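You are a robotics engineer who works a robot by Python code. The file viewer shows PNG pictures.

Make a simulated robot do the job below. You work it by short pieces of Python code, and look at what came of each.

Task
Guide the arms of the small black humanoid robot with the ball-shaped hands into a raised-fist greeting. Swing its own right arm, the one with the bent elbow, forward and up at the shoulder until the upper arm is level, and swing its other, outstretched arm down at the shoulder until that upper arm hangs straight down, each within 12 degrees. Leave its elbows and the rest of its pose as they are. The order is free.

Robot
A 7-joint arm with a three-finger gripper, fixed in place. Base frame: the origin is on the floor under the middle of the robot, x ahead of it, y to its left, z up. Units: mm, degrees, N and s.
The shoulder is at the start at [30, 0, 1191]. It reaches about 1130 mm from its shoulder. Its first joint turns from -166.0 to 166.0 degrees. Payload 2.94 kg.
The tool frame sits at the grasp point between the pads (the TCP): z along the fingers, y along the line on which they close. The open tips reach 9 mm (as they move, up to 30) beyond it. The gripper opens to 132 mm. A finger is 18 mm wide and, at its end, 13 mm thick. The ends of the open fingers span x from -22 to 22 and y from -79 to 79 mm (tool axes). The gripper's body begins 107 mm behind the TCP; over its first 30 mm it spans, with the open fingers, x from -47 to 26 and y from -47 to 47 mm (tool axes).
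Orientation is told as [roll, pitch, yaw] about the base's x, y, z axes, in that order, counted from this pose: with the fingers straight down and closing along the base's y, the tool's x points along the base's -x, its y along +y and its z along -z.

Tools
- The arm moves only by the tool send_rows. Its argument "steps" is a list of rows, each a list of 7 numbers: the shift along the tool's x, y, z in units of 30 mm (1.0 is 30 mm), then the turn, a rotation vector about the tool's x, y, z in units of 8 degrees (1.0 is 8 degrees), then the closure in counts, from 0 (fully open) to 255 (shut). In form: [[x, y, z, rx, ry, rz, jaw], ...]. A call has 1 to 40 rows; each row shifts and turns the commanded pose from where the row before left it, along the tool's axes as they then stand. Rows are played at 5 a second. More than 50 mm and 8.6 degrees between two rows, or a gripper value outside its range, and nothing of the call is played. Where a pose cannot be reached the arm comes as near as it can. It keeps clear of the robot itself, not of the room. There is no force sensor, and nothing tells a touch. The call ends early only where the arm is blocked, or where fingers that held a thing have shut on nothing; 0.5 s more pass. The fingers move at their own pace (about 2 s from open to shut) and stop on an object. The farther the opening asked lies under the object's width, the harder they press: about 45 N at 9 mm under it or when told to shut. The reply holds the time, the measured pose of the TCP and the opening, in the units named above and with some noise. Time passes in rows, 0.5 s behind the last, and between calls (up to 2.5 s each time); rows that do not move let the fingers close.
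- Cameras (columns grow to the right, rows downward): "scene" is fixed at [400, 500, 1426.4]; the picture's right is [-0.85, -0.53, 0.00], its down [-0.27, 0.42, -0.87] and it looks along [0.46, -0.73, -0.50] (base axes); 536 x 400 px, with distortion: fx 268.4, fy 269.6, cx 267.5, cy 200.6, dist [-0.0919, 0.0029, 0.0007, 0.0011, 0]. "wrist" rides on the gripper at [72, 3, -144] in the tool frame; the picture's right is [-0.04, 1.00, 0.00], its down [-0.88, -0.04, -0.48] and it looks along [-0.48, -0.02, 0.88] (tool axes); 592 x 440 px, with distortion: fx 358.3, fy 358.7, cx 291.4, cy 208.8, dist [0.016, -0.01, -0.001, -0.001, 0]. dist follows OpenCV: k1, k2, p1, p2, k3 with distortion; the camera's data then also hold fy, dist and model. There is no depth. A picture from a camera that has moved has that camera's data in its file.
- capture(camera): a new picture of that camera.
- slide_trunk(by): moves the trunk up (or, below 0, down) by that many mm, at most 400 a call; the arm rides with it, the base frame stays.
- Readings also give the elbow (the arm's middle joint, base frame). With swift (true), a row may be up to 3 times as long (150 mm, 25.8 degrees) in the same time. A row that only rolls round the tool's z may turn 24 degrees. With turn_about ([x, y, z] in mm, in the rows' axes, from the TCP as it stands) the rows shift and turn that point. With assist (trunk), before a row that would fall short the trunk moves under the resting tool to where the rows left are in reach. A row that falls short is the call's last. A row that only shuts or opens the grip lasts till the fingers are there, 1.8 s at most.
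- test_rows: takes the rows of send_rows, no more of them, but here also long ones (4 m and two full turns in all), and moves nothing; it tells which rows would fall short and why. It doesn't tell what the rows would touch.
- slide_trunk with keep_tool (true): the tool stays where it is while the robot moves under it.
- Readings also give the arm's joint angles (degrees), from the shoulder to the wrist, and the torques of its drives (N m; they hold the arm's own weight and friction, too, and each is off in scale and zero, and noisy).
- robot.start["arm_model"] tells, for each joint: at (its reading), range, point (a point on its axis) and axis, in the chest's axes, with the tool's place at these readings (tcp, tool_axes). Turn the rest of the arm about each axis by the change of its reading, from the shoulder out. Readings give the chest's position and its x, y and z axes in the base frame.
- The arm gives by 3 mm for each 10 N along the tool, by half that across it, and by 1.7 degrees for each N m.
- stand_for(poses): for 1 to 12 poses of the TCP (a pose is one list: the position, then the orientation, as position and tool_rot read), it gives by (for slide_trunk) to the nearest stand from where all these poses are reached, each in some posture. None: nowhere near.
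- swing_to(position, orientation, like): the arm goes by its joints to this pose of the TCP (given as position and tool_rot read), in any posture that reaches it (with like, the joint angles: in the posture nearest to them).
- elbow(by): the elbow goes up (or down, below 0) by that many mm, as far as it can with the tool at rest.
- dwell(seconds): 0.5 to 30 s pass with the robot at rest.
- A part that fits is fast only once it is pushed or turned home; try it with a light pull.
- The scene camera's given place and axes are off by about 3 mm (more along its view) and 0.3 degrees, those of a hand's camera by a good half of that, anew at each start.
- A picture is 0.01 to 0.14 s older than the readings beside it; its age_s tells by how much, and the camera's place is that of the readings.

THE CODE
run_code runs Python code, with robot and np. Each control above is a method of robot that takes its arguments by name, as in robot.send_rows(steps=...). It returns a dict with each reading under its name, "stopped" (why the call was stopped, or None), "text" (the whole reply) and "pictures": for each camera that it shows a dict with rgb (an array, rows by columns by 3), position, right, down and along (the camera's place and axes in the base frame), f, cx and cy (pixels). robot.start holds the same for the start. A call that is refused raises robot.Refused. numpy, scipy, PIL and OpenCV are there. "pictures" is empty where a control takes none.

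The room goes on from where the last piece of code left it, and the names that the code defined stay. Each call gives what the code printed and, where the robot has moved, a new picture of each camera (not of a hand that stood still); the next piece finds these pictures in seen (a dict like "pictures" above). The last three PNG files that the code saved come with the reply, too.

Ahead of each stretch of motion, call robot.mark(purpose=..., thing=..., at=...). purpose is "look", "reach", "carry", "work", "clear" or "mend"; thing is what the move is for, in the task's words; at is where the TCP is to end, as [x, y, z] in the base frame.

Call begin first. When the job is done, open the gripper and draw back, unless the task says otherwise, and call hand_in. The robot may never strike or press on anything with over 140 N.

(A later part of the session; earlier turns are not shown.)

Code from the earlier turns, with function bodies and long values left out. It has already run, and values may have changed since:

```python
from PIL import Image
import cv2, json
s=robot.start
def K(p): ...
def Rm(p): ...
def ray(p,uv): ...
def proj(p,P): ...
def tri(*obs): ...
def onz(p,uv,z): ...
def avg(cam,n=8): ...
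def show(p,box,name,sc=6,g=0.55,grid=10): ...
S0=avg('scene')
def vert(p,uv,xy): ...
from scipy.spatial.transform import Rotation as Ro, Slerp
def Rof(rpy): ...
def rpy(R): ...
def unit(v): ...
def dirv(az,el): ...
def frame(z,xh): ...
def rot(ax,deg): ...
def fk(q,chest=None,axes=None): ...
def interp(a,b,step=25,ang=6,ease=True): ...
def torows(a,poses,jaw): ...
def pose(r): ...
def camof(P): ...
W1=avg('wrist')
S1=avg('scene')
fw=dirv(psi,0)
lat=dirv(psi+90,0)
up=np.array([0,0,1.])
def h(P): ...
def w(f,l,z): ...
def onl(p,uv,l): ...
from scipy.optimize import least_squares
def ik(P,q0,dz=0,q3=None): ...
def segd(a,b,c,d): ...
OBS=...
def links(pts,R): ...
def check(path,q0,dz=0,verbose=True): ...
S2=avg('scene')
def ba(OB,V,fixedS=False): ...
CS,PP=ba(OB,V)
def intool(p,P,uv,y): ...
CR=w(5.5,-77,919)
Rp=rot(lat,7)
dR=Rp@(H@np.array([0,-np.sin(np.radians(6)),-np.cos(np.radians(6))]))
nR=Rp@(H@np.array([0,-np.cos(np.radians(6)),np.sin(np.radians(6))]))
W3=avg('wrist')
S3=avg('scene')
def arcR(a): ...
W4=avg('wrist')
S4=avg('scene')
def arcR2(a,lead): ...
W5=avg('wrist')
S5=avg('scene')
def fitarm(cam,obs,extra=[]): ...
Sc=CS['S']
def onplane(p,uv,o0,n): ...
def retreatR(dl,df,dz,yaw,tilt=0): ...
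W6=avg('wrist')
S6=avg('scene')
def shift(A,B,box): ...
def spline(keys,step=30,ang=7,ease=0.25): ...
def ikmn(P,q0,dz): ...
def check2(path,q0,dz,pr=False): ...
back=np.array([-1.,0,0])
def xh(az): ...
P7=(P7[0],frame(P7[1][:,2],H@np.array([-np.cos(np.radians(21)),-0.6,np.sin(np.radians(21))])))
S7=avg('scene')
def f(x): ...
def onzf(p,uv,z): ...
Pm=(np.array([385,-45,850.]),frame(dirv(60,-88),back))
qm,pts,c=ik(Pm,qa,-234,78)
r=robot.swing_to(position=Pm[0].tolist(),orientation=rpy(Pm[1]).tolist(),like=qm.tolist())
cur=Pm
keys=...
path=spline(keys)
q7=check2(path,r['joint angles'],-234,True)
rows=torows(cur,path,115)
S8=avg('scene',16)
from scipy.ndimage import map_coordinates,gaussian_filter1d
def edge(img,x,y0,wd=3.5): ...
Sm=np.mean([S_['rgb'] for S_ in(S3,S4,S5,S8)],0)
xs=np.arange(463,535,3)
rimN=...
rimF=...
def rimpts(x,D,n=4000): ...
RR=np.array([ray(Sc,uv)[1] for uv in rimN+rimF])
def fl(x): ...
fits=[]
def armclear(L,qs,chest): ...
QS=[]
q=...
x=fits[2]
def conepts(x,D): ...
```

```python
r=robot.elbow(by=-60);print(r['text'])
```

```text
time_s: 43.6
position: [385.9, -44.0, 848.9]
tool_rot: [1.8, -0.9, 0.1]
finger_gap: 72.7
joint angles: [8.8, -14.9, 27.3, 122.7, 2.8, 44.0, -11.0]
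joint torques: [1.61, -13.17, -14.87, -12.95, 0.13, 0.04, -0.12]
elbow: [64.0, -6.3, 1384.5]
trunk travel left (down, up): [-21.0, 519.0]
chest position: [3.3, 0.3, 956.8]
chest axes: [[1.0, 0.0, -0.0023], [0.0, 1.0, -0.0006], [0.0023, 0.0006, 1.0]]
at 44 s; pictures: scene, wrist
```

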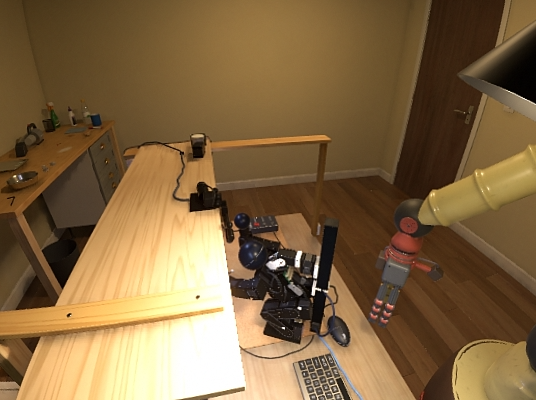

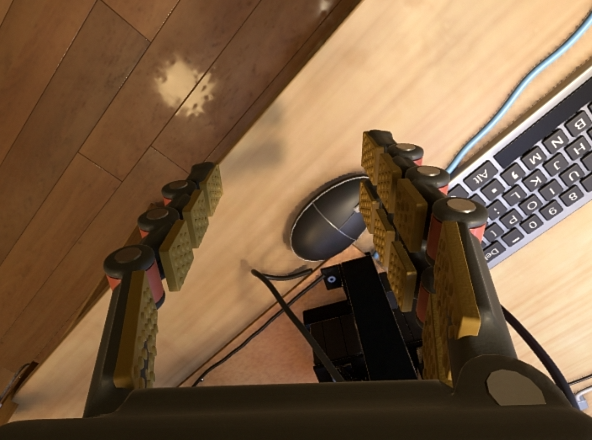

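```python
Ss=[S0,S1,S2,S3,S5,S6,S7,S8]
ims=[show(S_,(400,0,536,260),None,sc=2.6,g=0.6,grid=0) for S_ in Ss]
Image.fromarray(np.vstack([np.hstack(ims[:4]),np.hstack(ims[4:])])).save('a.png')
print([S_['rgb'][95:103,500:510].mean((0,1)).round(1).tolist() for S_ in Ss])
# search the smallest turn that shows the rim for all distances that matter
Ls={D:rimpts(fits[2],D,24) for D in(250,300,350,400)}
def vis(c,L):
    Q=(L-c['position'])@Rm(c).T;u=291+358*Q[:,0]/Q[:,2];v=209+358*Q[:,1]/Q[:,2]
    ok=(Q[:,2]>50)&(u>8)&(u<584)&(v>8)&(v<372)
    ok&=~((u>355)&(u<500)&(v>125))&~((u>85)&(u<225)&(v>158));return ok.sum()
rng=np.random.default_rng(0);best=[]
for i in range(60000):
    R=Ro.random(random_state=rng).as_matrix();az=rng.uniform(-35,35);wr=np.array([30,0,rng.uniform(980,1130)])+rng.uniform(340,360 if az>-15 else 450)*dirv(az,0)
    p=wr+268*R[:,2]
    if p[2]<850 or p[2]>1270: continue
    c=camof((p,R))
    if min(vis(c,L) for L in Ls.values())<5: continue
    if segd(wr,p+25*R[:,2],*OBS['stand'][:2])<110: continue
    a1=np.degrees(Ro.from_matrix(cur[1].T@R).magnitude());a2=np.degrees(Ro.from_matrix(P7[1].T@R).magnitude())
    best.append((a1+a2+abs(az+9)+abs(az-40),a1,a2,az,wr,p,R))
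best.sort(key=lambda b:b[0])
for b in best[:12]: print(np.round(b[:4]),b[4].round(),b[5].round(),'z',b[6][:,2].round(2),'x',b[6][:,0].round(2))
```

```text
[[121.3, 106.0, 83.6], [121.3, 106.2, 83.7], [121.7, 106.2, 83.4], [121.6, 106.1, 83.7], [121.7, 106.4, 83.7], [121.5, 106.1, 83.4], [121.6, 106.1, 83.4], [121.5, 106.1, 83.6]]
[294. 158.  88.  28.] [333. 159. 982.] [ 415.   83. 1226.] z [ 0.31 -0.28  0.91] x [-0.57 -0.82 -0.06]
[305. 164.  92.  16.] [ 364.   94. 1002.] [ 456.   61. 1251.] z [ 0.34 -0.12  0.93] x [-0.37 -0.93  0.01]
[311. 162. 100.  27.] [ 337.  159. 1005.] [ 314.   64. 1255.] z [-0.08 -0.35  0.93] x [-0.94 -0.28 -0.19]
[312. 165.  98.  23.] [ 357.  139. 1000.] [ 391.   74. 1257.] z [ 0.13 -0.24  0.96] x [-0.62 -0.78 -0.11]
[313. 170.  94.  33.] [ 320.  186. 1007.] [ 393.  157. 1264.] z [ 0.27 -0.11  0.96] x [-0.78 -0.6   0.15]
[313. 170.  94.  15.] [ 377.   95. 1000.] [ 465.   88. 1253.] z [ 0.33 -0.03  0.94] x [-0.45 -0.88  0.13]
[316. 168.  99.  18.] [ 354.  108. 1006.] [ 472.  163. 1241.] z [0.44 0.21 0.87] x [ 0.19 -0.97  0.13]
[317. 169.  99.  24.] [ 355.  146. 1012.] [ 460.  177. 1257.] z [0.39 0.12 0.91] x [ 0.03 -0.99  0.11]
[318. 170.  99.  31.] [ 326.  176. 1005.] [ 383.  152. 1266.] z [ 0.21 -0.09  0.97] x [-0.46 -0.89  0.01]
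[318. 170.  99.  26.] [342. 153. 990.] [ 403.  132. 1250.] z [ 0.23 -0.08  0.97] x [-0.36 -0.93  0.01]
[321. 176.  96.   3.] [376.  17. 995.] [ 480.   55. 1238.] z [0.39 0.14 0.91] x [-0.36 -0.88  0.3 ]
[322. 153. 120.  30.] [ 339.  181. 1015.] [ 453.  146. 1254.] z [ 0.43 -0.13  0.89] x [ 0.69 -0.59 -0.42]
at 44 s; pictures: a.png
```

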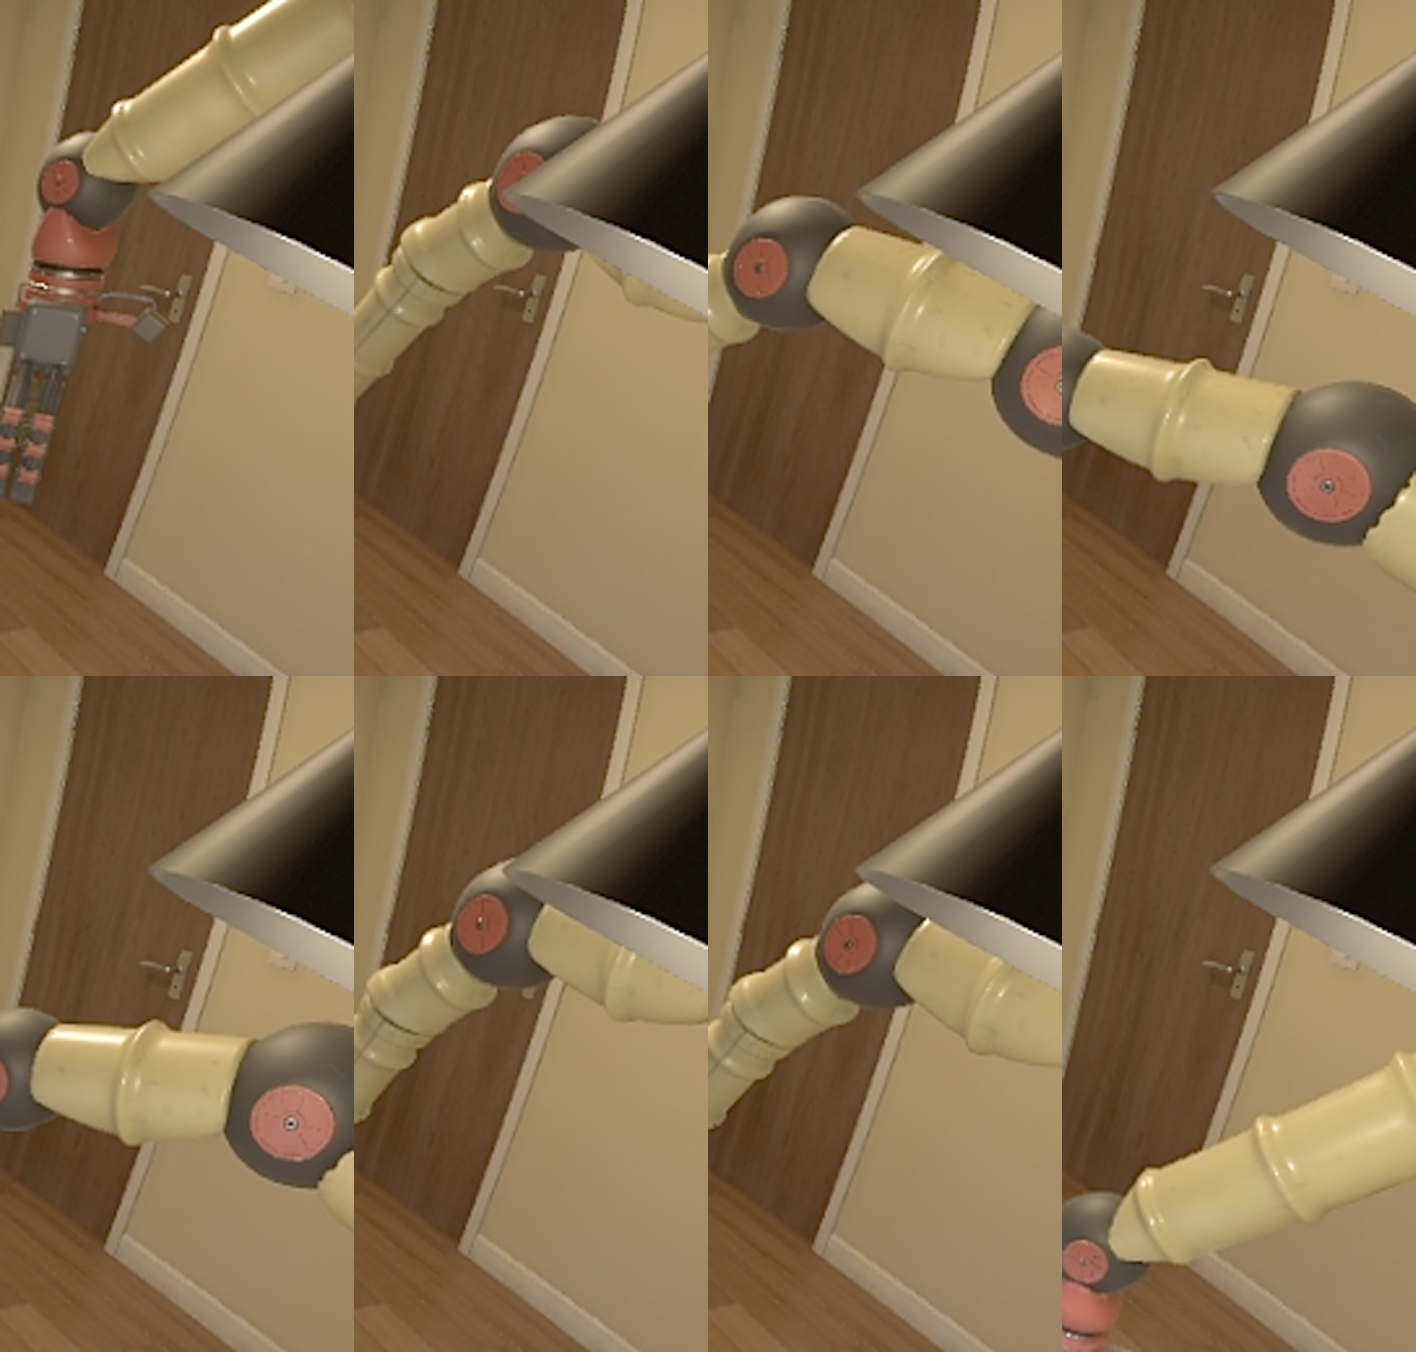

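```python
Ls={D:rimpts(fits[2],D,24) for D in(300,350,400)}
qa=np.array(r['joint angles']);ch=r['chest position'];best=[]
def arm_q(az,rw,zw):
    def f(y):
        pts,_=fk([-az,y[0],27.3,y[1],0,0,0],ch);return [np.hypot(pts[5][0]-30,pts[5][1])-rw,pts[5][2]-zw]
    y=least_squares(f,[-10,120]).x;return [-az,y[0],27.3,y[1]]
for az in(-30,-20,-9,0,10,20,30):
  for zw in(950,1030,1110):
    b4=arm_q(az,350,zw)
    for i in range(700):
        q=np.r_[b4,rng.uniform(-164,164),rng.uniform(85,111),rng.uniform(-165,165)]
        pts,R=fk(q,ch)
        if R[2,2]<0 or pts[-1][2]>1265: continue
        c=camof((pts[-1],R));nv=[vis(c,L) for L in Ls.values()]
        if min(nv)<3: continue
        if segd(pts[5],pts[-1]+25*R[:,2],*OBS['stand'][:2])<110: continue
        best.append((np.linalg.norm(q-qa)+np.linalg.norm(q-q7),q,pts[5],pts[-1],R,nv))
best.sort(key=lambda b:b[0]);print(len(best))
for b in best[:16]: print(round(b[0]),b[1].round(),b[2].round(),b[3].round(),'z',b[4][:,2].round(2),'x',b[4][:,0].round(2),[int(v) for v in b[5]])
```

```text
81
328 [ 30. -14.  27. 124.  72. 111. -75.] [ 334. -174. 1110.] [ 349.   93. 1127.] z [0.06 1.   0.07] x [-0.89  0.08 -0.44] [12, 8, 4]
334 [ 20. -14.  27. 124.  73. 109. -85.] [ 359. -119. 1110.] [ 335.  148. 1125.] z [-0.09  0.99  0.06] x [-0.81 -0.04 -0.58] [9, 7, 4]
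342 [  20.    9.   27.  128.   40.  108. -118.] [ 359. -119.  950.] [218. 108. 977.] z [-0.53  0.84  0.1 ] x [-0.7  -0.37 -0.61] [3, 5, 3]
342 [ 20. -14.  27. 124.  73. 110. -92.] [ 359. -119. 1110.] [ 333.  148. 1125.] z [-0.1   0.99  0.06] x [-0.74 -0.03 -0.68] [4, 4, 4]
343 [  20.    9.   27.  128.   47.  111. -113.] [ 359. -119.  950.] [244. 119. 994.] z [-0.43  0.89  0.16] x [-0.78 -0.28 -0.56] [6, 5, 4]
347 [ 20. -14.  27. 124.  77. 111. -91.] [ 359. -119. 1110.] [ 344.  147. 1140.] z [-0.06  0.99  0.11] x [-0.74  0.03 -0.67] [4, 4, 5]
350 [  20.    9.   27.  128.   49.  110. -117.] [ 359. -119.  950.] [252. 123. 992.] z [-0.4   0.9   0.16] x [-0.75 -0.22 -0.62] [5, 4, 4]
355 [ 20. -14.  27. 124. 105. 110. -56.] [ 359. -119. 1110.] [ 429.  115. 1221.] z [0.26 0.87 0.41] x [-0.91  0.36 -0.2 ] [6, 5, 3]
355 [ 30.   9.  27. 128.  55. 104. 128.] [ 334. -174.  950.] [299.  91. 971.] z [-0.13  0.99  0.08] x [ 0.89  0.15 -0.43] [6, 6, 3]
362 [  9. -14.  27. 124. 110. 110. -58.] [ 376.  -54. 1110.] [ 414.  179. 1237.] z [0.14 0.87 0.47] x [-0.93  0.28 -0.23] [8, 6, 3]
364 [ 20. -14.  27. 124. 105. 110.  77.] [ 359. -119. 1110.] [ 429.  115. 1222.] z [0.26 0.87 0.42] x [ 0.39 -0.49  0.78] [10, 6, 4]
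367 [  30.    9.   27.  128.   68.  107. -113.] [ 334. -174.  950.] [ 352.   89. 1000.] z [0.07 0.98 0.19] x [-0.78  0.17 -0.61] [13, 9, 5]
367 [ 30. -14.  27. 124.  98. 111.  88.] [ 334. -174. 1110.] [ 422.   61. 1203.] z [0.33 0.88 0.35] x [ 0.54 -0.48  0.7 ] [16, 10, 6]
370 [  20.   -4.   27.  127.   83.  107. -106.] [ 359. -119. 1030.] [ 382.  143. 1083.] z [0.08 0.98 0.2 ] x [-0.69  0.2  -0.7 ] [11, 8, 4]
370 [ 30.   9.  27. 128.  60. 106. 134.] [ 334. -174.  950.] [320.  91. 987.] z [-0.05  0.99  0.14] x [ 0.86  0.11 -0.5 ] [10, 4, 4]
373 [  9. -14.  27. 124. 101. 108. -88.] [ 376.  -54. 1110.] [ 393.  197. 1202.] z [0.06 0.94 0.34] x [-0.7   0.29 -0.65] [5, 4, 5]
at 44 s; pictures: none, as the robot has not moved
```

```python
ql=np.array([19,-14,27.3,123.5,82,109,-80.]);pts,R=fk(ql,ch);PL=(pts[-1],R)
print(PL[0],[vis(camof(PL),L) for L in Ls.values()])
def wristpath(a,b,ang=8):
    wa=a[0]-268*a[1][:,2];wb=b[0]-268*b[1][:,2];rv=Ro.from_matrix(a[1].T@b[1]).as_rotvec()
    n=int(np.ceil(np.degrees(np.linalg.norm(rv))/ang))+1;wv=np.ones(n);wv[0]=wv[-1]=.5;out=[]
    for t in np.cumsum(wv)/wv.sum():
        R=a[1]@Ro.from_rotvec(rv*t).as_matrix();out.append((wa+(wb-wa)*t+268*R[:,2],R))
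    return out
path=wristpath(cur,PL);check2(path,r['joint angles'],-234,True)
rows=torows(cur,path,115);t_=robot.test_rows(steps=rows)['text'];print(len(rows),t_)
if t_.startswith('every'):
    robot.mark(purpose='look',thing='the lampshade over the way to the left arm',at=PL[0].tolist())
    r=robot.send_rows(steps=rows);print(r['text']);cur=PL
    W9=avg('wrist');S9=avg('scene')
    a=show(W9,(0,0,592,440),None,sc=2.5,g=0.6,grid=20)
    for D,col in[(250,(255,0,0)),(300,(0,255,0)),(350,(0,0,255)),(400,(255,255,0))]:
        for uv in proj(W9,rimpts(fits[2],D,40)):
            if np.abs(uv).max()<900: cv2.circle(a,(int(uv[0]*2.5),int(uv[1]*2.5)),3,col,-1)
    Image.fromarray(a).save('a.png')
```

```text
[ 362.11724245  152.08760464 1149.82148991] [np.int64(10), np.int64(8), np.int64(4)]
0 [  9. -15.  28. 122.   8.  44. -16.] j3 [ -26.    8. 1174.] el [  64.   -6. 1382.] wr [ 380.  -55. 1118.] tcp [389. -30. 851.]
3 [ 11. -17.  31. 121.  38.  50. -44.] j3 [ -34.   12. 1171.] el [  60.   -7. 1378.] wr [ 375.  -69. 1116.] tcp [406.  54. 880.]
6 [ 14. -18.  33. 120.  58.  65. -62.] j3 [ -39.   16. 1170.] el [  57.   -8. 1375.] wr [ 371.  -83. 1114.] tcp [409. 121. 944.]
9 [ 16. -19.  34. 119.  71.  85. -72.] j3 [ -40.   19. 1169.] el [  56.   -9. 1373.] wr [ 366.  -97. 1112.] tcp [ 395.  158. 1034.]
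12 [ 18. -19.  34. 119.  81. 105. -78.] j3 [ -38.   21. 1169.] el [  57.  -10. 1373.] wr [ 362. -111. 1111.] tcp [ 368.  156. 1133.]
{'stand': (52, 'body', 5), 'cable': (14, 'fing', 4)}
[  9. -19.  28. 119.   8.  44. -78.] [ 19. -15.  34. 122.  83. 109. -16.] wrist [ 361. -113. 1110.] elbow [  57.  -10. 1373.]
14 every row is in reach
time_s: 46.9
position: [362.1, 151.1, 1150.7]
tool_rot: [99.7, -32.8, -5.5]
finger_gap: 72.7
joint angles: [19.2, -18.6, 33.2, 120.1, 82.4, 109.2, -77.9]
joint torques: [1.04, -12.2, -14.83, -11.79, 1.82, 1.82, -0.12]
elbow: [54.4, -5.0, 1376.4]
joints allow a turn about the tool's z of: [250.0, -100.0]
trunk travel left (down, up): [-21.0, 519.0]
chest position: [3.2, 0.3, 956.8]
chest axes: [[1.0, 0.0, -0.0022], [0.0, 1.0, -0.0007], [0.0022, 0.0007, 1.0]]
at 47 s; pictures: scene, wrist, a.png
```

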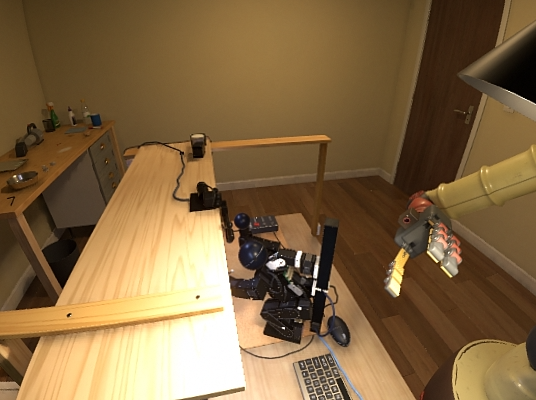

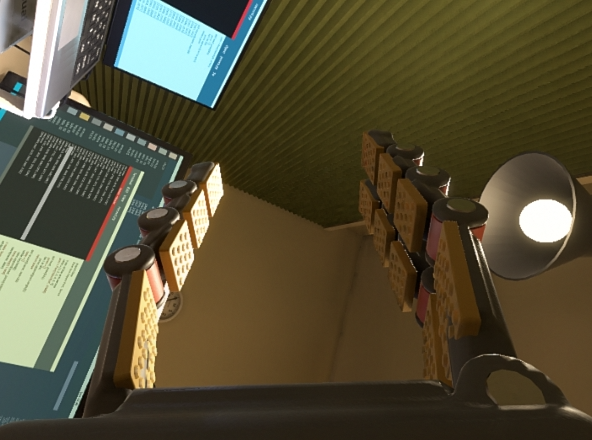

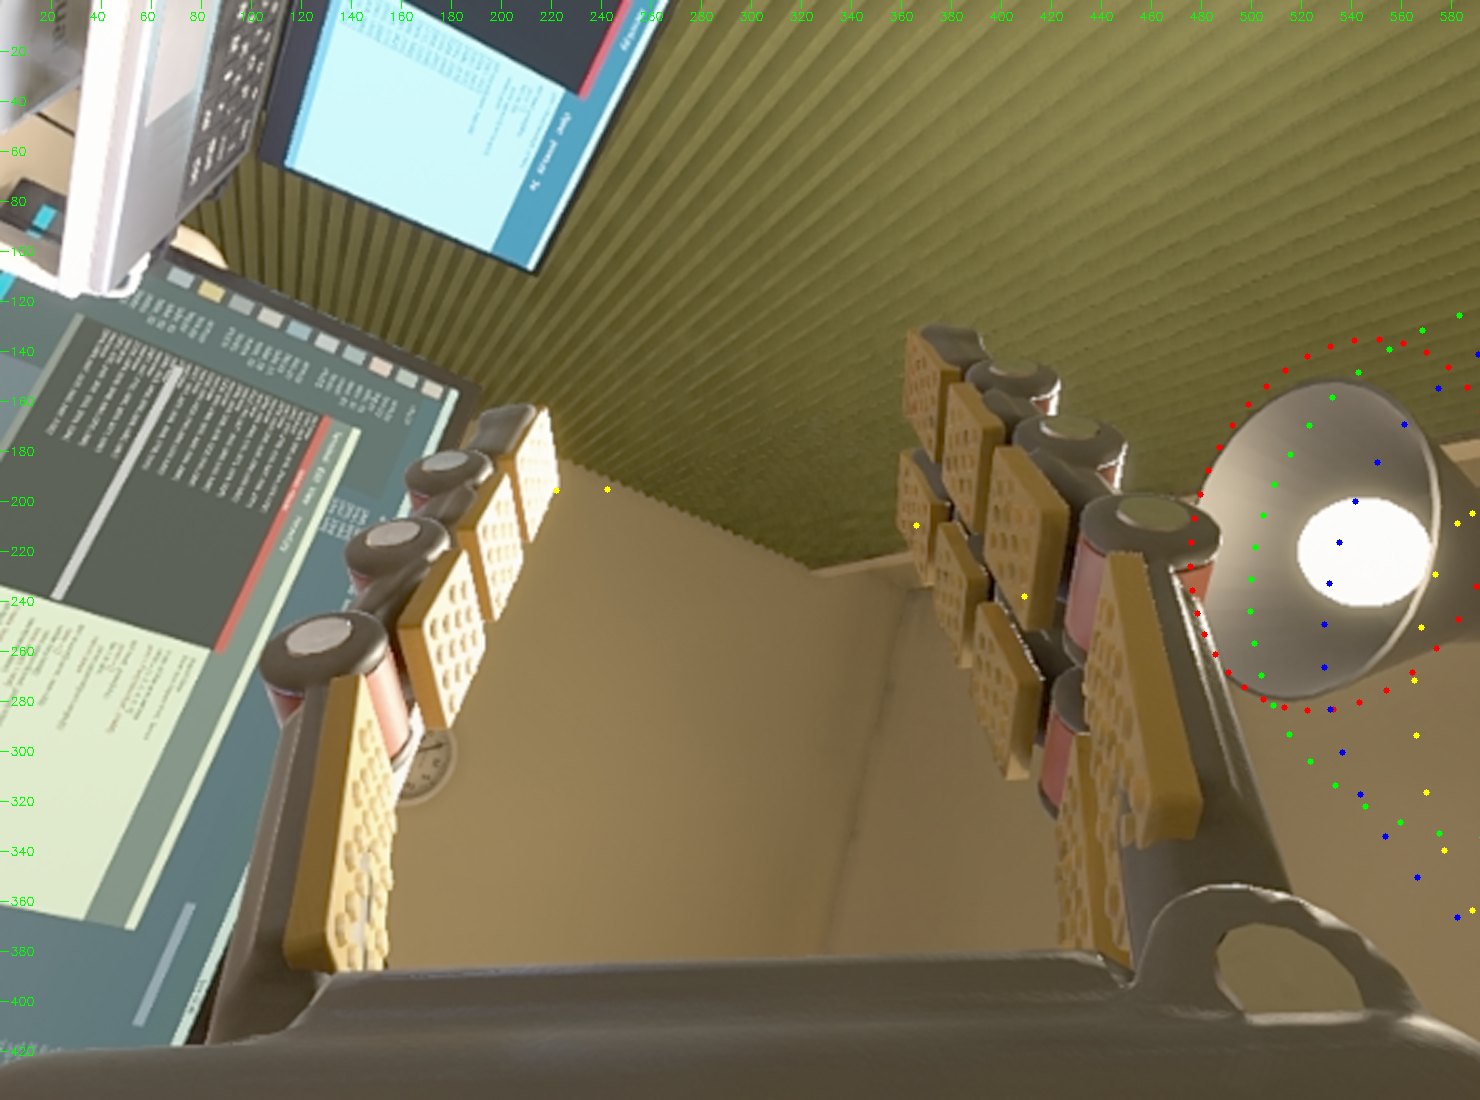

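```python
RW=np.array([ray(W9,uv)[1] for uv in[(533,152),(510,158),(490,180),(480,198),(560,162),(573,185),(575,210),(568,240),(548,268),(517,280),(495,274)]])
def fl2(y):
    L=rimpts(y[:5],y[5],20000);a=L-Sc['position'];a/=np.linalg.norm(a,axis=1)[:,None];b=L-W9['position'];b/=np.linalg.norm(b,axis=1)[:,None]
    return 300*np.sqrt(np.maximum(2-2*np.r_[(RR@a.T).max(1),(RW@b.T).max(1)],1e-12))
o_=least_squares(fl2,np.r_[fits[2],235],x_scale=[1,1,.02,.02,5,10],diff_step=1e-4);LAMP=rimpts(o_.x[:5],o_.x[5],100);print(o_.x.round(2),LAMP.mean(0).round(),LAMP[LAMP[:,2].argmin()].round())
print('shelf corner px',proj(W9,[[484,402,1148],[600,286,1148]]).round())
print('win',tri((W9,(52,372)),(W6,(473,42))),'teal',tri((W9,(3,109)),(W1,(148,38))),'laptop',tri((W9,(39,116)),(W1,(129.5,17))))
keys=[cur,(np.array([455,205,1075.]),frame(dirv(58,-10),[-0.75,0.5,0.35])),(np.array([570,222,985.]),frame(dirv(8,-22),[0,-0.1,1])),P7]
path=spline(keys,ang=8);print(len(path));q7=check2(path,r['joint angles'],-234,True)
path_b=wristpath(cur,P7);print(len(path_b));check2(path_b,r['joint angles'],-234,True)
```

```text
[-1.0537e+02 -6.7200e+00 -3.4000e-01 -1.1000e-01  7.2950e+01  2.4295e+02] [ 334.  265. 1394.] [ 282.  247. 1375.]
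shelf corner px [[211. 168.]
 [156. 308.]]
win (array([ 818.5,  333.1, 1080.5]), [1.0, 1.0]) teal (array([568. , 487.3, 912.4]), [2.3, 2.3]) laptop (array([547.8, 469.8, 955.1]), [2.6, 2.6])
34
0 [ 18. -18.  33. 121.  84. 107. -75.] j3 [ -37.   21. 1170.] el [  56.  -10. 1375.] wr [ 356. -109. 1107.] tcp [ 368.  156. 1145.]
3 [ 15. -20.  30. 127.  92.  92. -57.] j3 [ -45.   19. 1167.] el [  33.   -2. 1380.] wr [ 332.  -81. 1103.] tcp [ 402.  177. 1118.]
6 [  9. -22.  27. 131.  99.  74. -37.] j3 [ -53.   11. 1165.] el [   6.    3. 1384.] wr [ 319.  -44. 1116.] tcp [ 436.  196. 1091.]
9 [  0. -22.  23. 134. 108.  56. -18.] j3 [-5.400e+01 -1.000e+00  1.165e+03] el [-7.000e+00 -1.000e+00  1.387e+03] wr [ 3.130e+02 -1.000e+00  1.123e+03] tcp [ 467.  210. 1065.]
12 [-10. -22.  23. 135. 125.  39.  -7.] j3 [ -51.  -15. 1165.] el [  -6.   -7. 1388.] wr [ 308.   47. 1122.] tcp [ 497.  219. 1041.]
15 [-19. -21.  26. 131. 158.  27. -10.] j3 [ -46.  -28. 1166.] el [  11.   -8. 1385.] wr [ 308.   97. 1114.] tcp [ 525.  223. 1020.]
18 [-28. -16.  26. 129. 200.  28. -22.] j3 [ -25.  -29. 1172.] el [  46.    7. 1385.] wr [ 314.  148. 1102.] tcp [ 550.  223. 1000.]
21 [-33.  -9.  26. 125. 225.  37. -19.] j3 [  -0.  -20. 1178.] el [  86.   36. 1381.] wr [ 326.  194. 1082.] tcp [573. 222. 982.]
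24 [-38.  -3.  28. 119. 240.  48.  -7.] j3 [  21.   -8. 1181.] el [ 125.   72. 1366.] wr [ 343.  240. 1055.] tcp [595. 218. 967.]
27 [-40.   4.  30. 111. 252.  58.   8.] j3 [  41.    9. 1180.] el [ 162.  111. 1344.] wr [ 369.  286. 1030.] tcp [615. 213. 953.]
30 [-41.  11.  30. 102. 264.  65.  21.] j3 [  62.   27. 1177.] el [ 195.  144. 1320.] wr [ 408.  330. 1017.] tcp [634. 208. 940.]
33 [-40.  16.  28.  94. 275.  68.  30.] j3 [  77.   40. 1172.] el [ 219.  160. 1303.] wr [ 451.  358. 1022.] tcp [649. 203. 930.]
{'stand': (78, 'body', 7), 'shelf': (54, 'fore2', 33), 'shelf2': (93, 'fore2', 33), 'webcam': (89, 'fing', 21), 'mon_lo': (94, 'fing', 33), 'mon_mid': (94, 'fing', 33), 'mon_hi': (119, 'body', 33), 'rack': (67, 'fore2', 32), 'cable': (110, 'fing', 19)}
[-41. -22.  22.  94.  84.  26. -75.] [ 18.  16.  33. 135. 275. 107.  30.] wrist [ 451.  358. 1022.] elbow [ 219.  160. 1303.]
22
0 [ 17. -18.  34. 120.  82. 105. -81.] j3 [ -38.   19. 1169.] el [  58.  -10. 1374.] wr [ 364. -102. 1108.] tcp [ 365.  165. 1131.]
3 [  6. -19.  37. 119.  78.  80. -91.] j3 [ -43.    6. 1169.] el [  65.   -4. 1368.] wr [ 376.  -34. 1096.] tcp [ 392.  223. 1022.]
6 [ -5. -17.  39. 116.  75.  54. -96.] j3 [ -37.   -7. 1171.] el [  84.    4. 1363.] wr [ 389.   33. 1083.] tcp [432. 246. 926.]
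9 [-15. -13.  39. 114.  66.  28. -93.] j3 [ -17.  -14. 1176.] el [ 114.   22. 1358.] wr [ 402.  100. 1070.] tcp [482. 242. 857.]
12 [-24.   2.  23. 118.   4.   7. -35.] j3 [  38.    3. 1181.] el [ 160.   56. 1365.] wr [ 415.  167. 1058.] tcp [535. 222. 824.]
15 [-31. -12.  57.  90. -58.  29.  19.] j3 [ -12.  -25. 1176.] el [ 149.   70. 1305.] wr [ 428.  235. 1045.] tcp [585. 201. 831.]
18 [-36.  -6.  59.  80. -73.  51.  25.] j3 [  10.  -15. 1180.] el [ 174.  105. 1282.] wr [ 440.  302. 1032.] tcp [626. 192. 873.]
21 [-40.   1.  57.  73. -82.  68.  22.] j3 [  33.    2. 1181.] el [ 194.  139. 1264.] wr [ 451.  358. 1022.] tcp [649. 203. 930.]
{'stand': (68, 'body', 4), 'shelf': (60, 'fore2', 21), 'shelf2': (94, 'fore2', 21), 'webcam': (101, 'fing', 21), 'mon_lo': (94, 'fing', 21), 'mon_mid': (94, 'fing', 21), 'mon_hi': (119, 'body', 21), 'rack': (67, 'fore2', 21), 'cable': (52, 'cam', 13)}
[-40. -19.  23.  73. -82.   7. -96.] [ 17.   2.  59. 120.  82. 105.  25.] wrist [ 451.  358. 1022.] elbow [ 194.  139. 1264.]
at 47 s; pictures: none, as the robot has not moved
```

```python
def xy2(*obs):
    A=[];b=[]
    for p,uv in obs:
        o,d=ray(p,uv);n=unit([-d[1],d[0]]);A.append(n);b.append(n@o[:2])
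    return np.linalg.lstsq(np.array(A),np.array(b),rcond=None)[0].round()
print('monitor left edge',xy2((W9,(70,100)),(W9,(192,153)),(W1,(137,0)),(W1,(147,43))),'right edge',xy2((W1,(351,0)),(W1,(348,73)),(W5,(452,152)),(W6,(502,110))))
print('rack corner',xy2((W9,(26,114)),(W1,(131,25)),(W1,(154,97))))
OBS['rack']=((285,412,950),(546,475,950),15);OBS['lamp']=((282,247,1380),(334,265,1395),25)
keys=[cur,(np.array([378,190,960.]),frame(dirv(88,-38),[-1,0,-0.2])),(np.array([395,175,858.]),frame(dirv(20,-86),xh(186))),(np.array([470,185,885.]),frame(dirv(-47,-55),xh(200))),(np.array([555,203,909.]),frame(dirv(-42,-36),xh(212))),P7]
path=spline(keys,step=36,ang=8);print(len(path));q7=check2(path,r['joint angles'],-234,True)
rows=torows(cur,path,115);print(np.abs(np.linalg.norm(np.array(rows)[:,:3],axis=1)).max()*30,np.linalg.norm(np.array(rows)[:,3:6],axis=1).max()*8);print(robot.test_rows(steps=rows)['text'])
```

```text
monitor left edge [565. 588.] right edge [878. 251.]
rack corner [547. 460.]
26
0 [ 18. -18.  33. 120.  81. 106. -77.] j3 [ -37.   21. 1169.] el [  55.  -10. 1375.] wr [ 359. -111. 1111.] tcp [ 364.  156. 1135.]
3 [ 13. -20.  32. 122.  72.  86. -66.] j3 [ -43.   16. 1168.] el [  45.   -5. 1377.] wr [ 359.  -80. 1117.] tcp [ 372.  178. 1045.]
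6 [  4. -19.  30. 122.  60.  66. -48.] j3 [ -42.    4. 1169.] el [  44.   -2. 1380.] wr [ 370.  -24. 1125.] tcp [378. 190. 963.]
9 [ -9. -16.  27. 122.  40.  49. -22.] j3 [ -30.  -11. 1173.] el [  54.    3. 1384.] wr [ 379.   56. 1131.] tcp [381. 186. 897.]
12 [-23. -11.  25. 120.   6.  42.  14.] j3 [  -8.  -17. 1177.] el [  80.   21. 1384.] wr [ 379.  150. 1127.] tcp [391. 176. 860.]
15 [-35.  -7.  26. 114. -25.  47.  39.] j3 [   9.  -16. 1179.] el [ 102.   50. 1376.] wr [ 368.  238. 1119.] tcp [421. 175. 864.]
18 [-42.  -1.  28. 108. -49.  56.  49.] j3 [  27.   -3. 1181.] el [ 130.   91. 1361.] wr [ 367.  308. 1099.] tcp [483. 188. 890.]
21 [-44.   8.  29. 100. -69.  63.  47.] j3 [  53.   21. 1179.] el [ 175.  137. 1332.] wr [ 402.  353. 1060.] tcp [569. 205. 912.]
24 [-41.  16.  27.  95. -82.  67.  32.] j3 [  75.   39. 1173.] el [ 214.  159. 1307.] wr [ 445.  360. 1027.] tcp [639. 204. 928.]
{'stand': (73, 'body', 6), 'shelf': (53, 'fore2', 24), 'shelf2': (91, 'fore2', 23), 'webcam': (101, 'fing', 25), 'mon_lo': (94, 'fing', 25), 'mon_mid': (94, 'fing', 25), 'mon_hi': (119, 'body', 25), 'rack': (54, 'fore2', 25), 'cable': (63, 'fing', 17), 'lamp': (31, 'upper', 25)}
[-44. -20.  25.  95. -85.  42. -77.] [ 18.  17.  33. 122.  81. 106.  50.] wrist [ 451.  358. 1022.] elbow [ 219.  161. 1304.]
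31.540884088338 8.180176048902348
every row is in reach
at 47 s; pictures: scene, wrist
```

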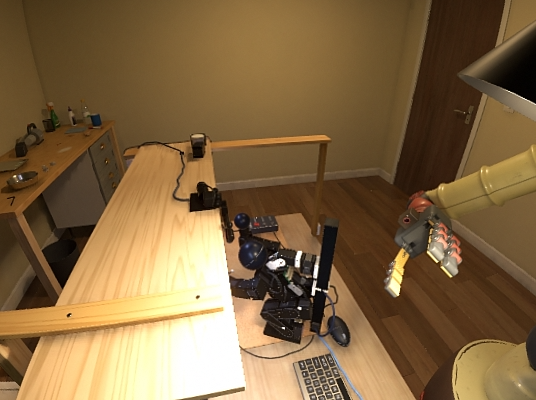

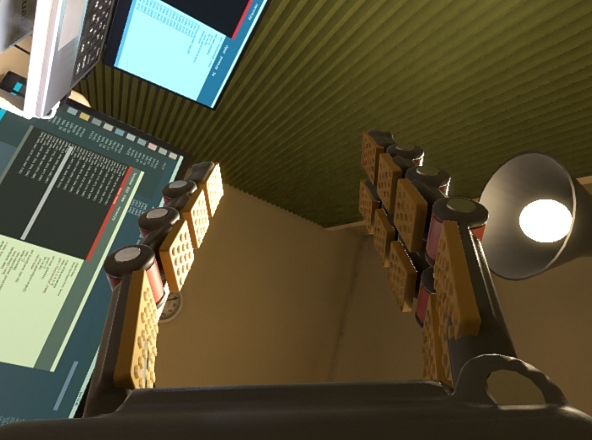

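```python
robot.mark(purpose='reach',thing="the humanoid robot's outstretched left arm",at=P7[0].tolist())
r=robot.send_rows(steps=rows);print(r['text']);cur=P7
print(P7[0],rpy(P7[1]))
W10=avg('wrist');S10=avg('scene')
a=show(W10,(0,0,592,440),'a.png',sc=2.5,g=0.5,grid=20)
```

```text
time_s: 52.6
position: [648.4, 202.5, 929.7]
tool_rot: [-69.0, 14.6, 57.4]
finger_gap: 72.7
joint angles: [-40.4, 16.0, 26.7, 96.1, -84.7, 67.4, 30.2]
joint torques: [1.78, -29.39, -19.15, -12.56, -1.45, 1.58, -0.14]
elbow: [214.1, 159.1, 1310.2]
joints allow a turn about the tool's z of: [150.0, -200.0]
trunk travel left (down, up): [-21.0, 519.0]
chest position: [2.9, 2.7, 957.1]
chest axes: [[1.0, 0.0, -0.0039], [0.0, 1.0, -0.0033], [0.0039, 0.0033, 1.0]]
[649.42218794 203.02757465 930.        ] [-69.30112935  14.61469456  57.44595744]
at 53 s; pictures: scene, wrist, a.png
```

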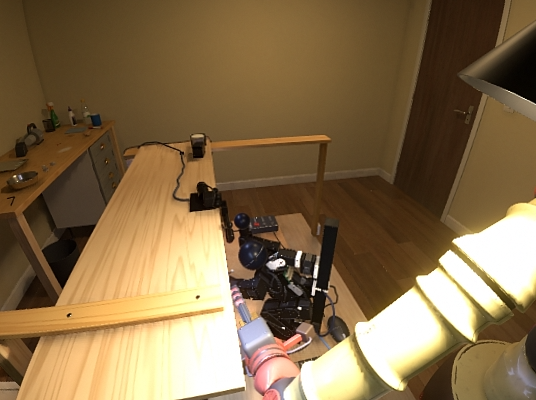

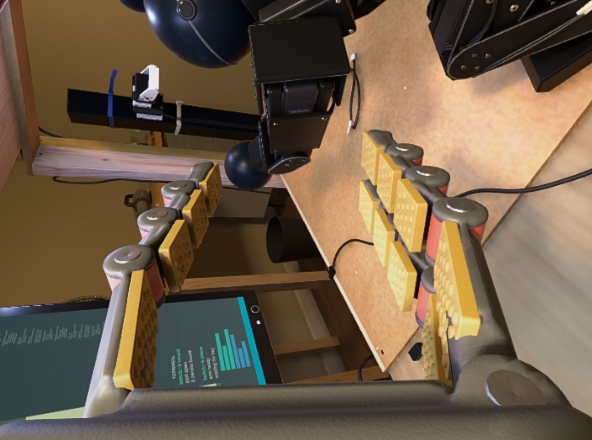

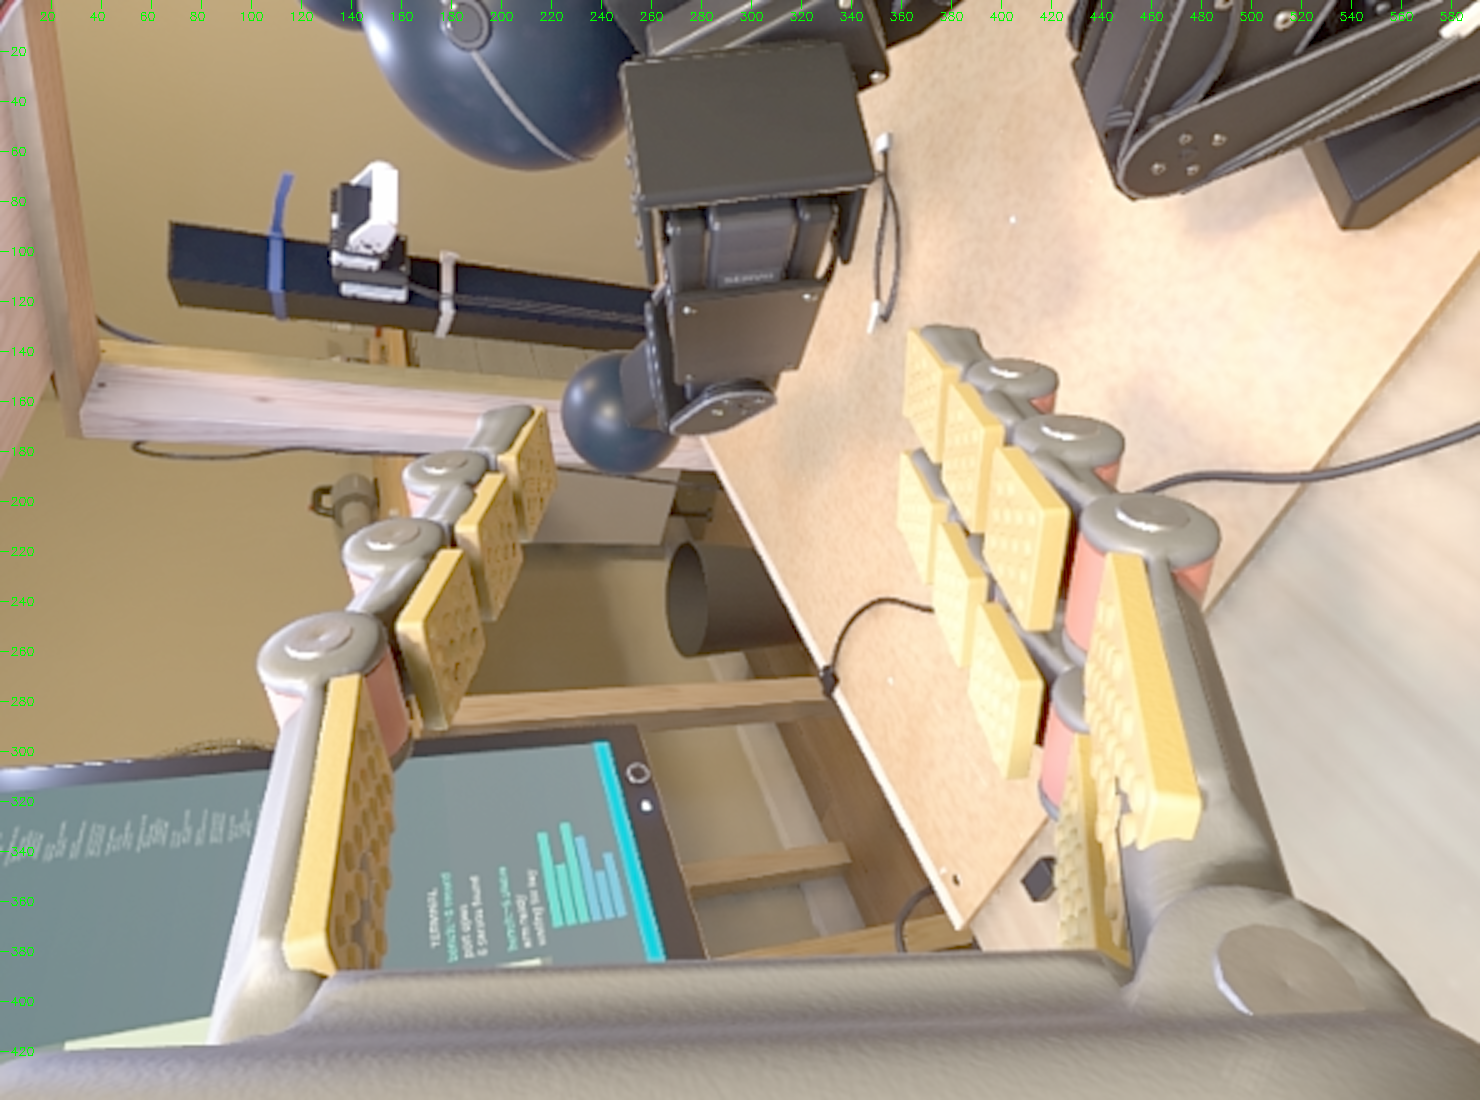

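```python
show(W10,(215,5,365,195),'a.png',sc=7,g=0.45)
show(W10,(410,0,592,110),'b.png',sc=6,g=0.45)
```

```text
at 53 s; pictures: a.png, b.png
```

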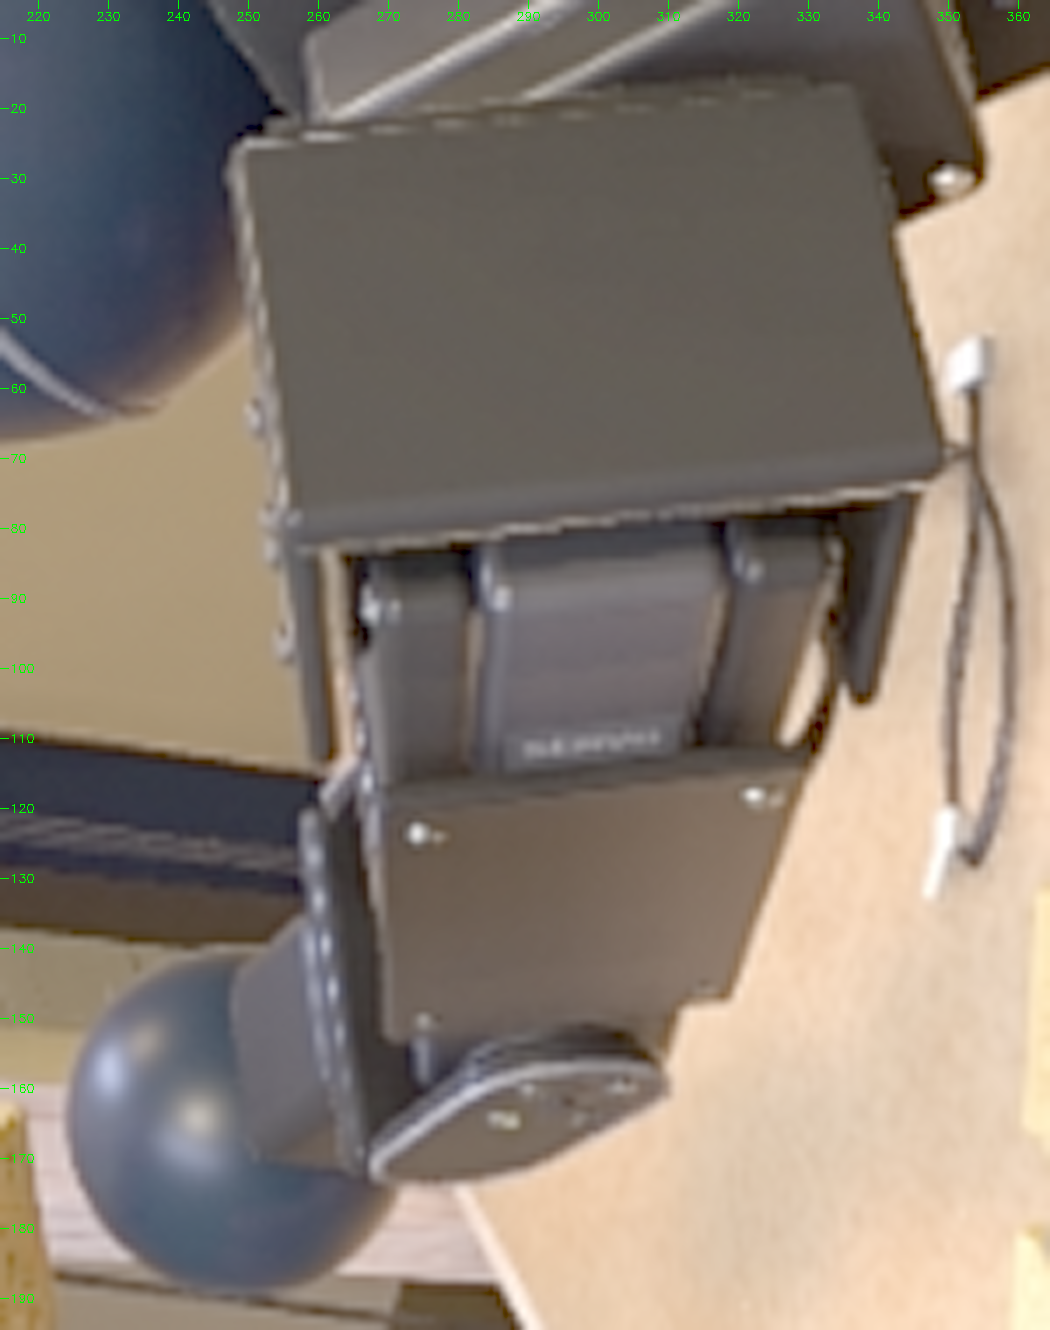

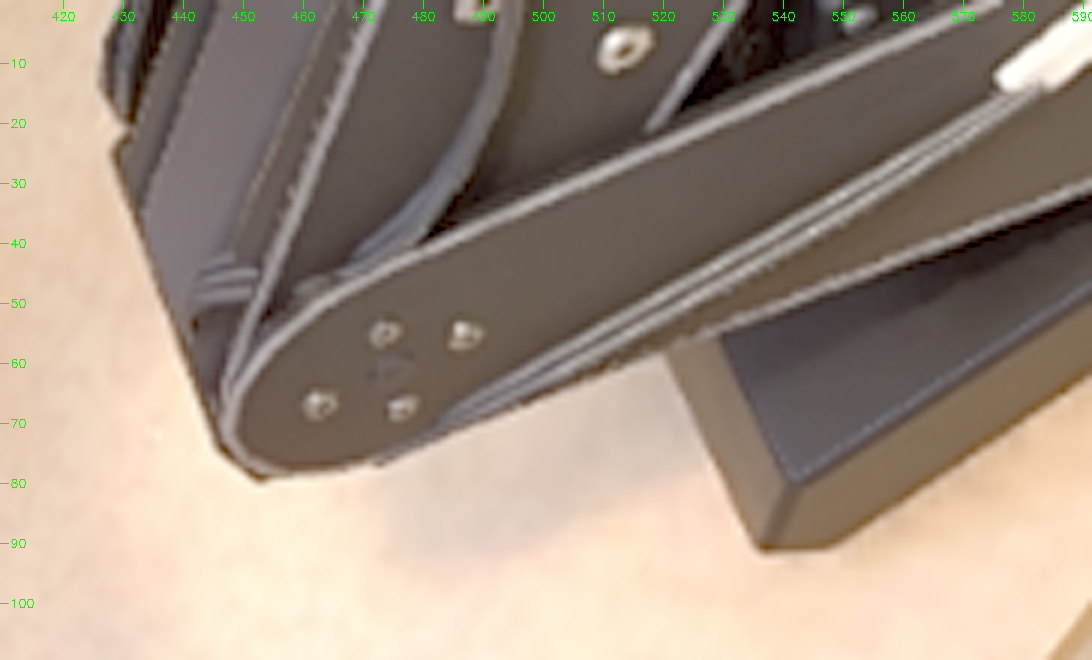

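```python
uR=Rp@fw
BR=np.c_[uR,nR,dR];BR0=np.c_[uR,-lat,Rp@(-up)]
LOC={n:(PP[n]-CR)@BR for n in['p1','p2','p3','p4','e1','e2','e3','e4','ball','smid','bbo']}
LOC0={n:(PP[n]-CR)@BR0 for n in['tbo','tfo','tbi','tfi','siu','sou','sil','sol']}
for D in(LOC,LOC0): print({k:v.round(1).tolist() for k,v in D.items()})
lb,e=tri((CS['W2'],(359.7,15.5)),(CS['W1'],(343,92)),(W4,(437,98.5)),(W10,(248.5,165)));print('lball',h(lb),e)
print('clip resid',proj(W10,PP['clip'])-[330.5,271.5])
print('l knee',h(tri((W10,(475,61)),(Sc,(265,313.5)))[0]),onl(W10,(475,61),63),'front',onl(W10,(453,79.5),58),onl(W10,(446,74),58),onl(W10,(428,25),22))
print('r knee',h(tri((CS['W2'],(249.7,233.5)),(W6,(187.5,91)),(W4,(165.5,203.7)))[0]))
print('l tors',onl(W10,(350,30),54))
M={'p1':(-13.7,19.3,14.8),'p2':(13.7,19.3,14.8),'p3':(-13.7,19.3,60.3),'p4':(13.7,19.3,60.3),'eo':(0,22.4,82),'ei':(0,-22.4,82)}
M0={'tbo':(-22,15.3,-18.6),'tfo':(22,15.3,-18.6),'tbi':(-22,-15,-18.6),'tfi':(22,-15,-18.6)}
def armL(c,pitch,abd,dpsi=0):
    Rh=rot(up,dpsi)@rot(lat,-pitch);b=np.radians(abd)
    B0=Rh@np.c_[fw,lat,-up];B=Rh@np.c_[fw,lat*np.cos(b)+up*np.sin(b),lat*np.sin(b)-up*np.cos(b)]
    P={n:c+B@np.array(v) for n,v in M.items()};P.update({n:c+B0@np.array(v) for n,v in M0.items()});return P,B
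o10={'tfo':(256,77),'tbo':(349,68),'tfi':(248,24.5),'tbi':(336,16),'p2':(275.5,123.5),'p1':(323.5,118.5),'p4':(275.7,150.2),'eo':(296,161.7)}
def f(x,useball=True):
    P,B=armL(w(*x[:3]),x[3],x[4],x[5]);res=[(proj(W10,P[n])[0]-uv)/0.8 for n,uv in o10.items()]
    res.append((x[:3]-[5.5,76,919])/3);res.append([x[5]/1.0])
    if useball: res.append([((lb-w(*x[:3]))@B[:,1]-LOC['ball'][1])/1.5]);res.append((P['ei']-w(74.5,30.5,893))/3)
    return np.concatenate(res)
for ub in(False,True):
    o_=least_squares(f,[5.5,76,919,69,-13,0],args=(ub,));print(o_.x.round(1),o_.fun.round(1))
xL=o_.x
```

```text
{'p1': [-14.3, 19.0, 15.6], 'p2': [13.5, 18.5, 15.9], 'p3': [-14.1, 18.8, 61.5], 'p4': [12.9, 19.4, 60.8], 'e1': [-3.0, 22.0, 77.0], 'e2': [6.0, 22.4, 79.7], 'e3': [-6.8, 23.2, 84.6], 'e4': [3.1, 22.3, 89.0], 'ball': [76.4, -0.6, 95.0], 'smid': [-17.3, 11.1, 31.3], 'bbo': [-13.7, 16.8, 91.5]}
{'tbo': [-21.7, 15.2, -18.5], 'tfo': [21.7, 15.5, -18.9], 'tbi': [-24.0, -12.6, -21.3], 'tfi': [21.4, -15.6, -19.0], 'siu': [-23.5, -6.1, -5.2], 'sou': [-23.5, 5.7, -5.2], 'sil': [-23.5, -5.8, 5.7], 'sol': [-23.3, 5.8, 5.7]}
lball [156.8  49.6 896.5] [0.6, 1.0, 1.5, 1.9]
clip resid [[ -1.73575838 -10.35071115]]
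l knee [-13.5  53.5 796.7] [-17.   63.  801.2] front [  4.2  58.  795.6] [  1.2  58.  805.1] [ -3.4  22.  812.5]
r knee [-17.5 -62.7 803.5]
l tors [ -8.8  54.  885.5]
[ 3.800e+00  7.990e+01  9.165e+02  6.750e+01 -1.060e+01 -6.000e-01] [-2.5 -0.7  0.  -1.2  0.1  1.6  2.1  2.  -0.4 -1.   0.8 -1.3  0.5 -0.
 -0.8  0.3 -0.6  1.3 -0.8 -0.6]
[ 4.000e+00  7.980e+01  9.164e+02  6.760e+01 -1.080e+01 -5.000e-01] [-2.3 -0.7 -0.  -1.2  0.2  1.7  2.   2.2 -0.4 -1.1  0.7 -1.3  0.4 -0.4
 -1.  -0.1 -0.5  1.3 -0.9 -0.5  0.2 -1.1  3.6 -1.9]
at 53 s; pictures: none, as the robot has not moved
```

```python
print(intool(W3,(np.array([706.6,-36.5,880.3]),Rof([-15.6,64.2,-89.2])),(330,133),19))
OBS['mon_lo']=((878,251,880),(560,575,880),12);OBS['mon_mid']=((878,251,980),(560,575,980),12);OBS['mon_hi']=((878,251,1060),(560,575,1060),12)
OBS['rail']=((490,410,1132),(870,30,1132),16)
CL=w(4,79.8,916.4);offL=np.array([-0.7,-0.3,0.5])
def arcL(pitch,al=22,sp=54,lt=71.5,lead=0):
    d=rot(lat,-pitch)@(-up);a=np.radians(al);R=frame(-lat*np.cos(a)+d*np.sin(a),-d)
    return (CL+sp*d+(lt-79.8)*lat-29*R[:,2]+lead*R[:,1]-offL,R)
GL=arcL(67.6);print(h(GL[0]))
rv=Ro.from_matrix(cur[1].T@GL[1]).as_rotvec();n=7
path=[(cur[0]+(GL[0]-cur[0])*t,cur[1]@Ro.from_rotvec(rv*min(1,t*1.1)).as_matrix()) for t in[.1,.27,.45,.62,.78,.91,1]]
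q=check2(path,r['joint angles'],-233)
arc=[arcL(p) for p in np.arange(64,-5,-4)];q=check2(arc,q,-233,True)
print(robot.test_rows(steps=torows(cur,path+arc,115))['text'])
_,BL=armL(CL,67.6,0)
for P in path: print([((P[0]+P[1]@np.array(v)-CL)@BL).round().tolist() for v in[(22,36,27),(-22,36,27),(9,-36,27)]])
```

```text
[20.1 19.  32. ]
[ 44.6  98.5 899.5]
{'shelf': (45, 'fore2', 5), 'shelf2': (84, 'fore2', 5), 'webcam': (102, 'fing', 0), 'mon_lo': (88, 'body', 6), 'mon_mid': (93, 'body', 6), 'rack': (24, 'wrist', 4), 'rackpost': (57, 'wrist', 5), 'lamp': (25, 'upper', 1), 'rail': (49, 'fore2', 4)}
[-40.  19.  25.  80. -85.  70.  28.] [-37.  34.  27.  94. -83.  85.  30.] wrist [544. 381. 938.] elbow [ 302.  201. 1223.]
0 [-37.  34.  24.  80. -83.  84.  24.] j3 [ 131.   74. 1143.] el [ 302.  201. 1224.] wr [545. 381. 941.] tcp [697. 164. 897.]
3 [-36.  35.  22.  80. -78.  83.  11.] j3 [ 133.   75. 1142.] el [ 302.  200. 1228.] wr [551. 383. 951.] tcp [692. 163. 889.]
6 [-36.  36.  20.  80. -74.  82.  -2.] j3 [ 135.   76. 1140.] el [ 304.  199. 1229.] wr [559. 385. 960.] tcp [686. 162. 883.]
9 [-36.  37.  19.  79. -69.  83. -15.] j3 [ 139.   78. 1137.] el [ 308.  199. 1229.] wr [569. 387. 966.] tcp [679. 160. 878.]
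12 [-35.  39.  17.  78. -65.  85. -28.] j3 [ 143.   80. 1133.] el [ 313.  200. 1226.] wr [580. 390. 971.] tcp [671. 157. 874.]
15 [-35.  40.  15.  77. -62.  88. -40.] j3 [ 148.   82. 1129.] el [ 319.  202. 1221.] wr [591. 393. 973.] tcp [662. 155. 873.]
{'stand': (115, 'fing', 17), 'shelf': (8, 'fore2', 17), 'shelf2': (43, 'fore2', 17), 'webcam': (91, 'cam', 17), 'mon_lo': (76, 'fore2', 17), 'mon_mid': (39, 'fore2', 17), 'mon_hi': (72, 'fore2', 17), 'rack': (29, 'wrist', 4), 'rackpost': (59, 'wrist', 8), 'lamp': (60, 'upper', 7), 'rail': (11, 'fore2', 17)}
[-37.  34.  14.  76. -83.  82. -48.] [-35.  42.  24.  80. -60.  90.  24.] wrist [599. 395. 973.] elbow [ 323.  203. 1216.]
every row is in reach
[[-26.0, 32.0, 2.0], [-25.0, 59.0, 36.0], [46.0, 33.0, 14.0]]
[[-28.0, 23.0, 8.0], [-27.0, 48.0, 44.0], [44.0, 25.0, 20.0]]
[[-30.0, 13.0, 14.0], [-29.0, 36.0, 51.0], [42.0, 16.0, 26.0]]
[[-32.0, 5.0, 20.0], [-31.0, 25.0, 59.0], [40.0, 8.0, 32.0]]
[[-34.0, -4.0, 25.0], [-33.0, 15.0, 65.0], [39.0, 1.0, 37.0]]
[[-35.0, -10.0, 30.0], [-35.0, 6.0, 70.0], [37.0, -5.0, 42.0]]
[[-36.0, -15.0, 34.0], [-36.0, 2.0, 75.0], [36.0, -10.0, 46.0]]
at 53 s; pictures: scene, wrist
```

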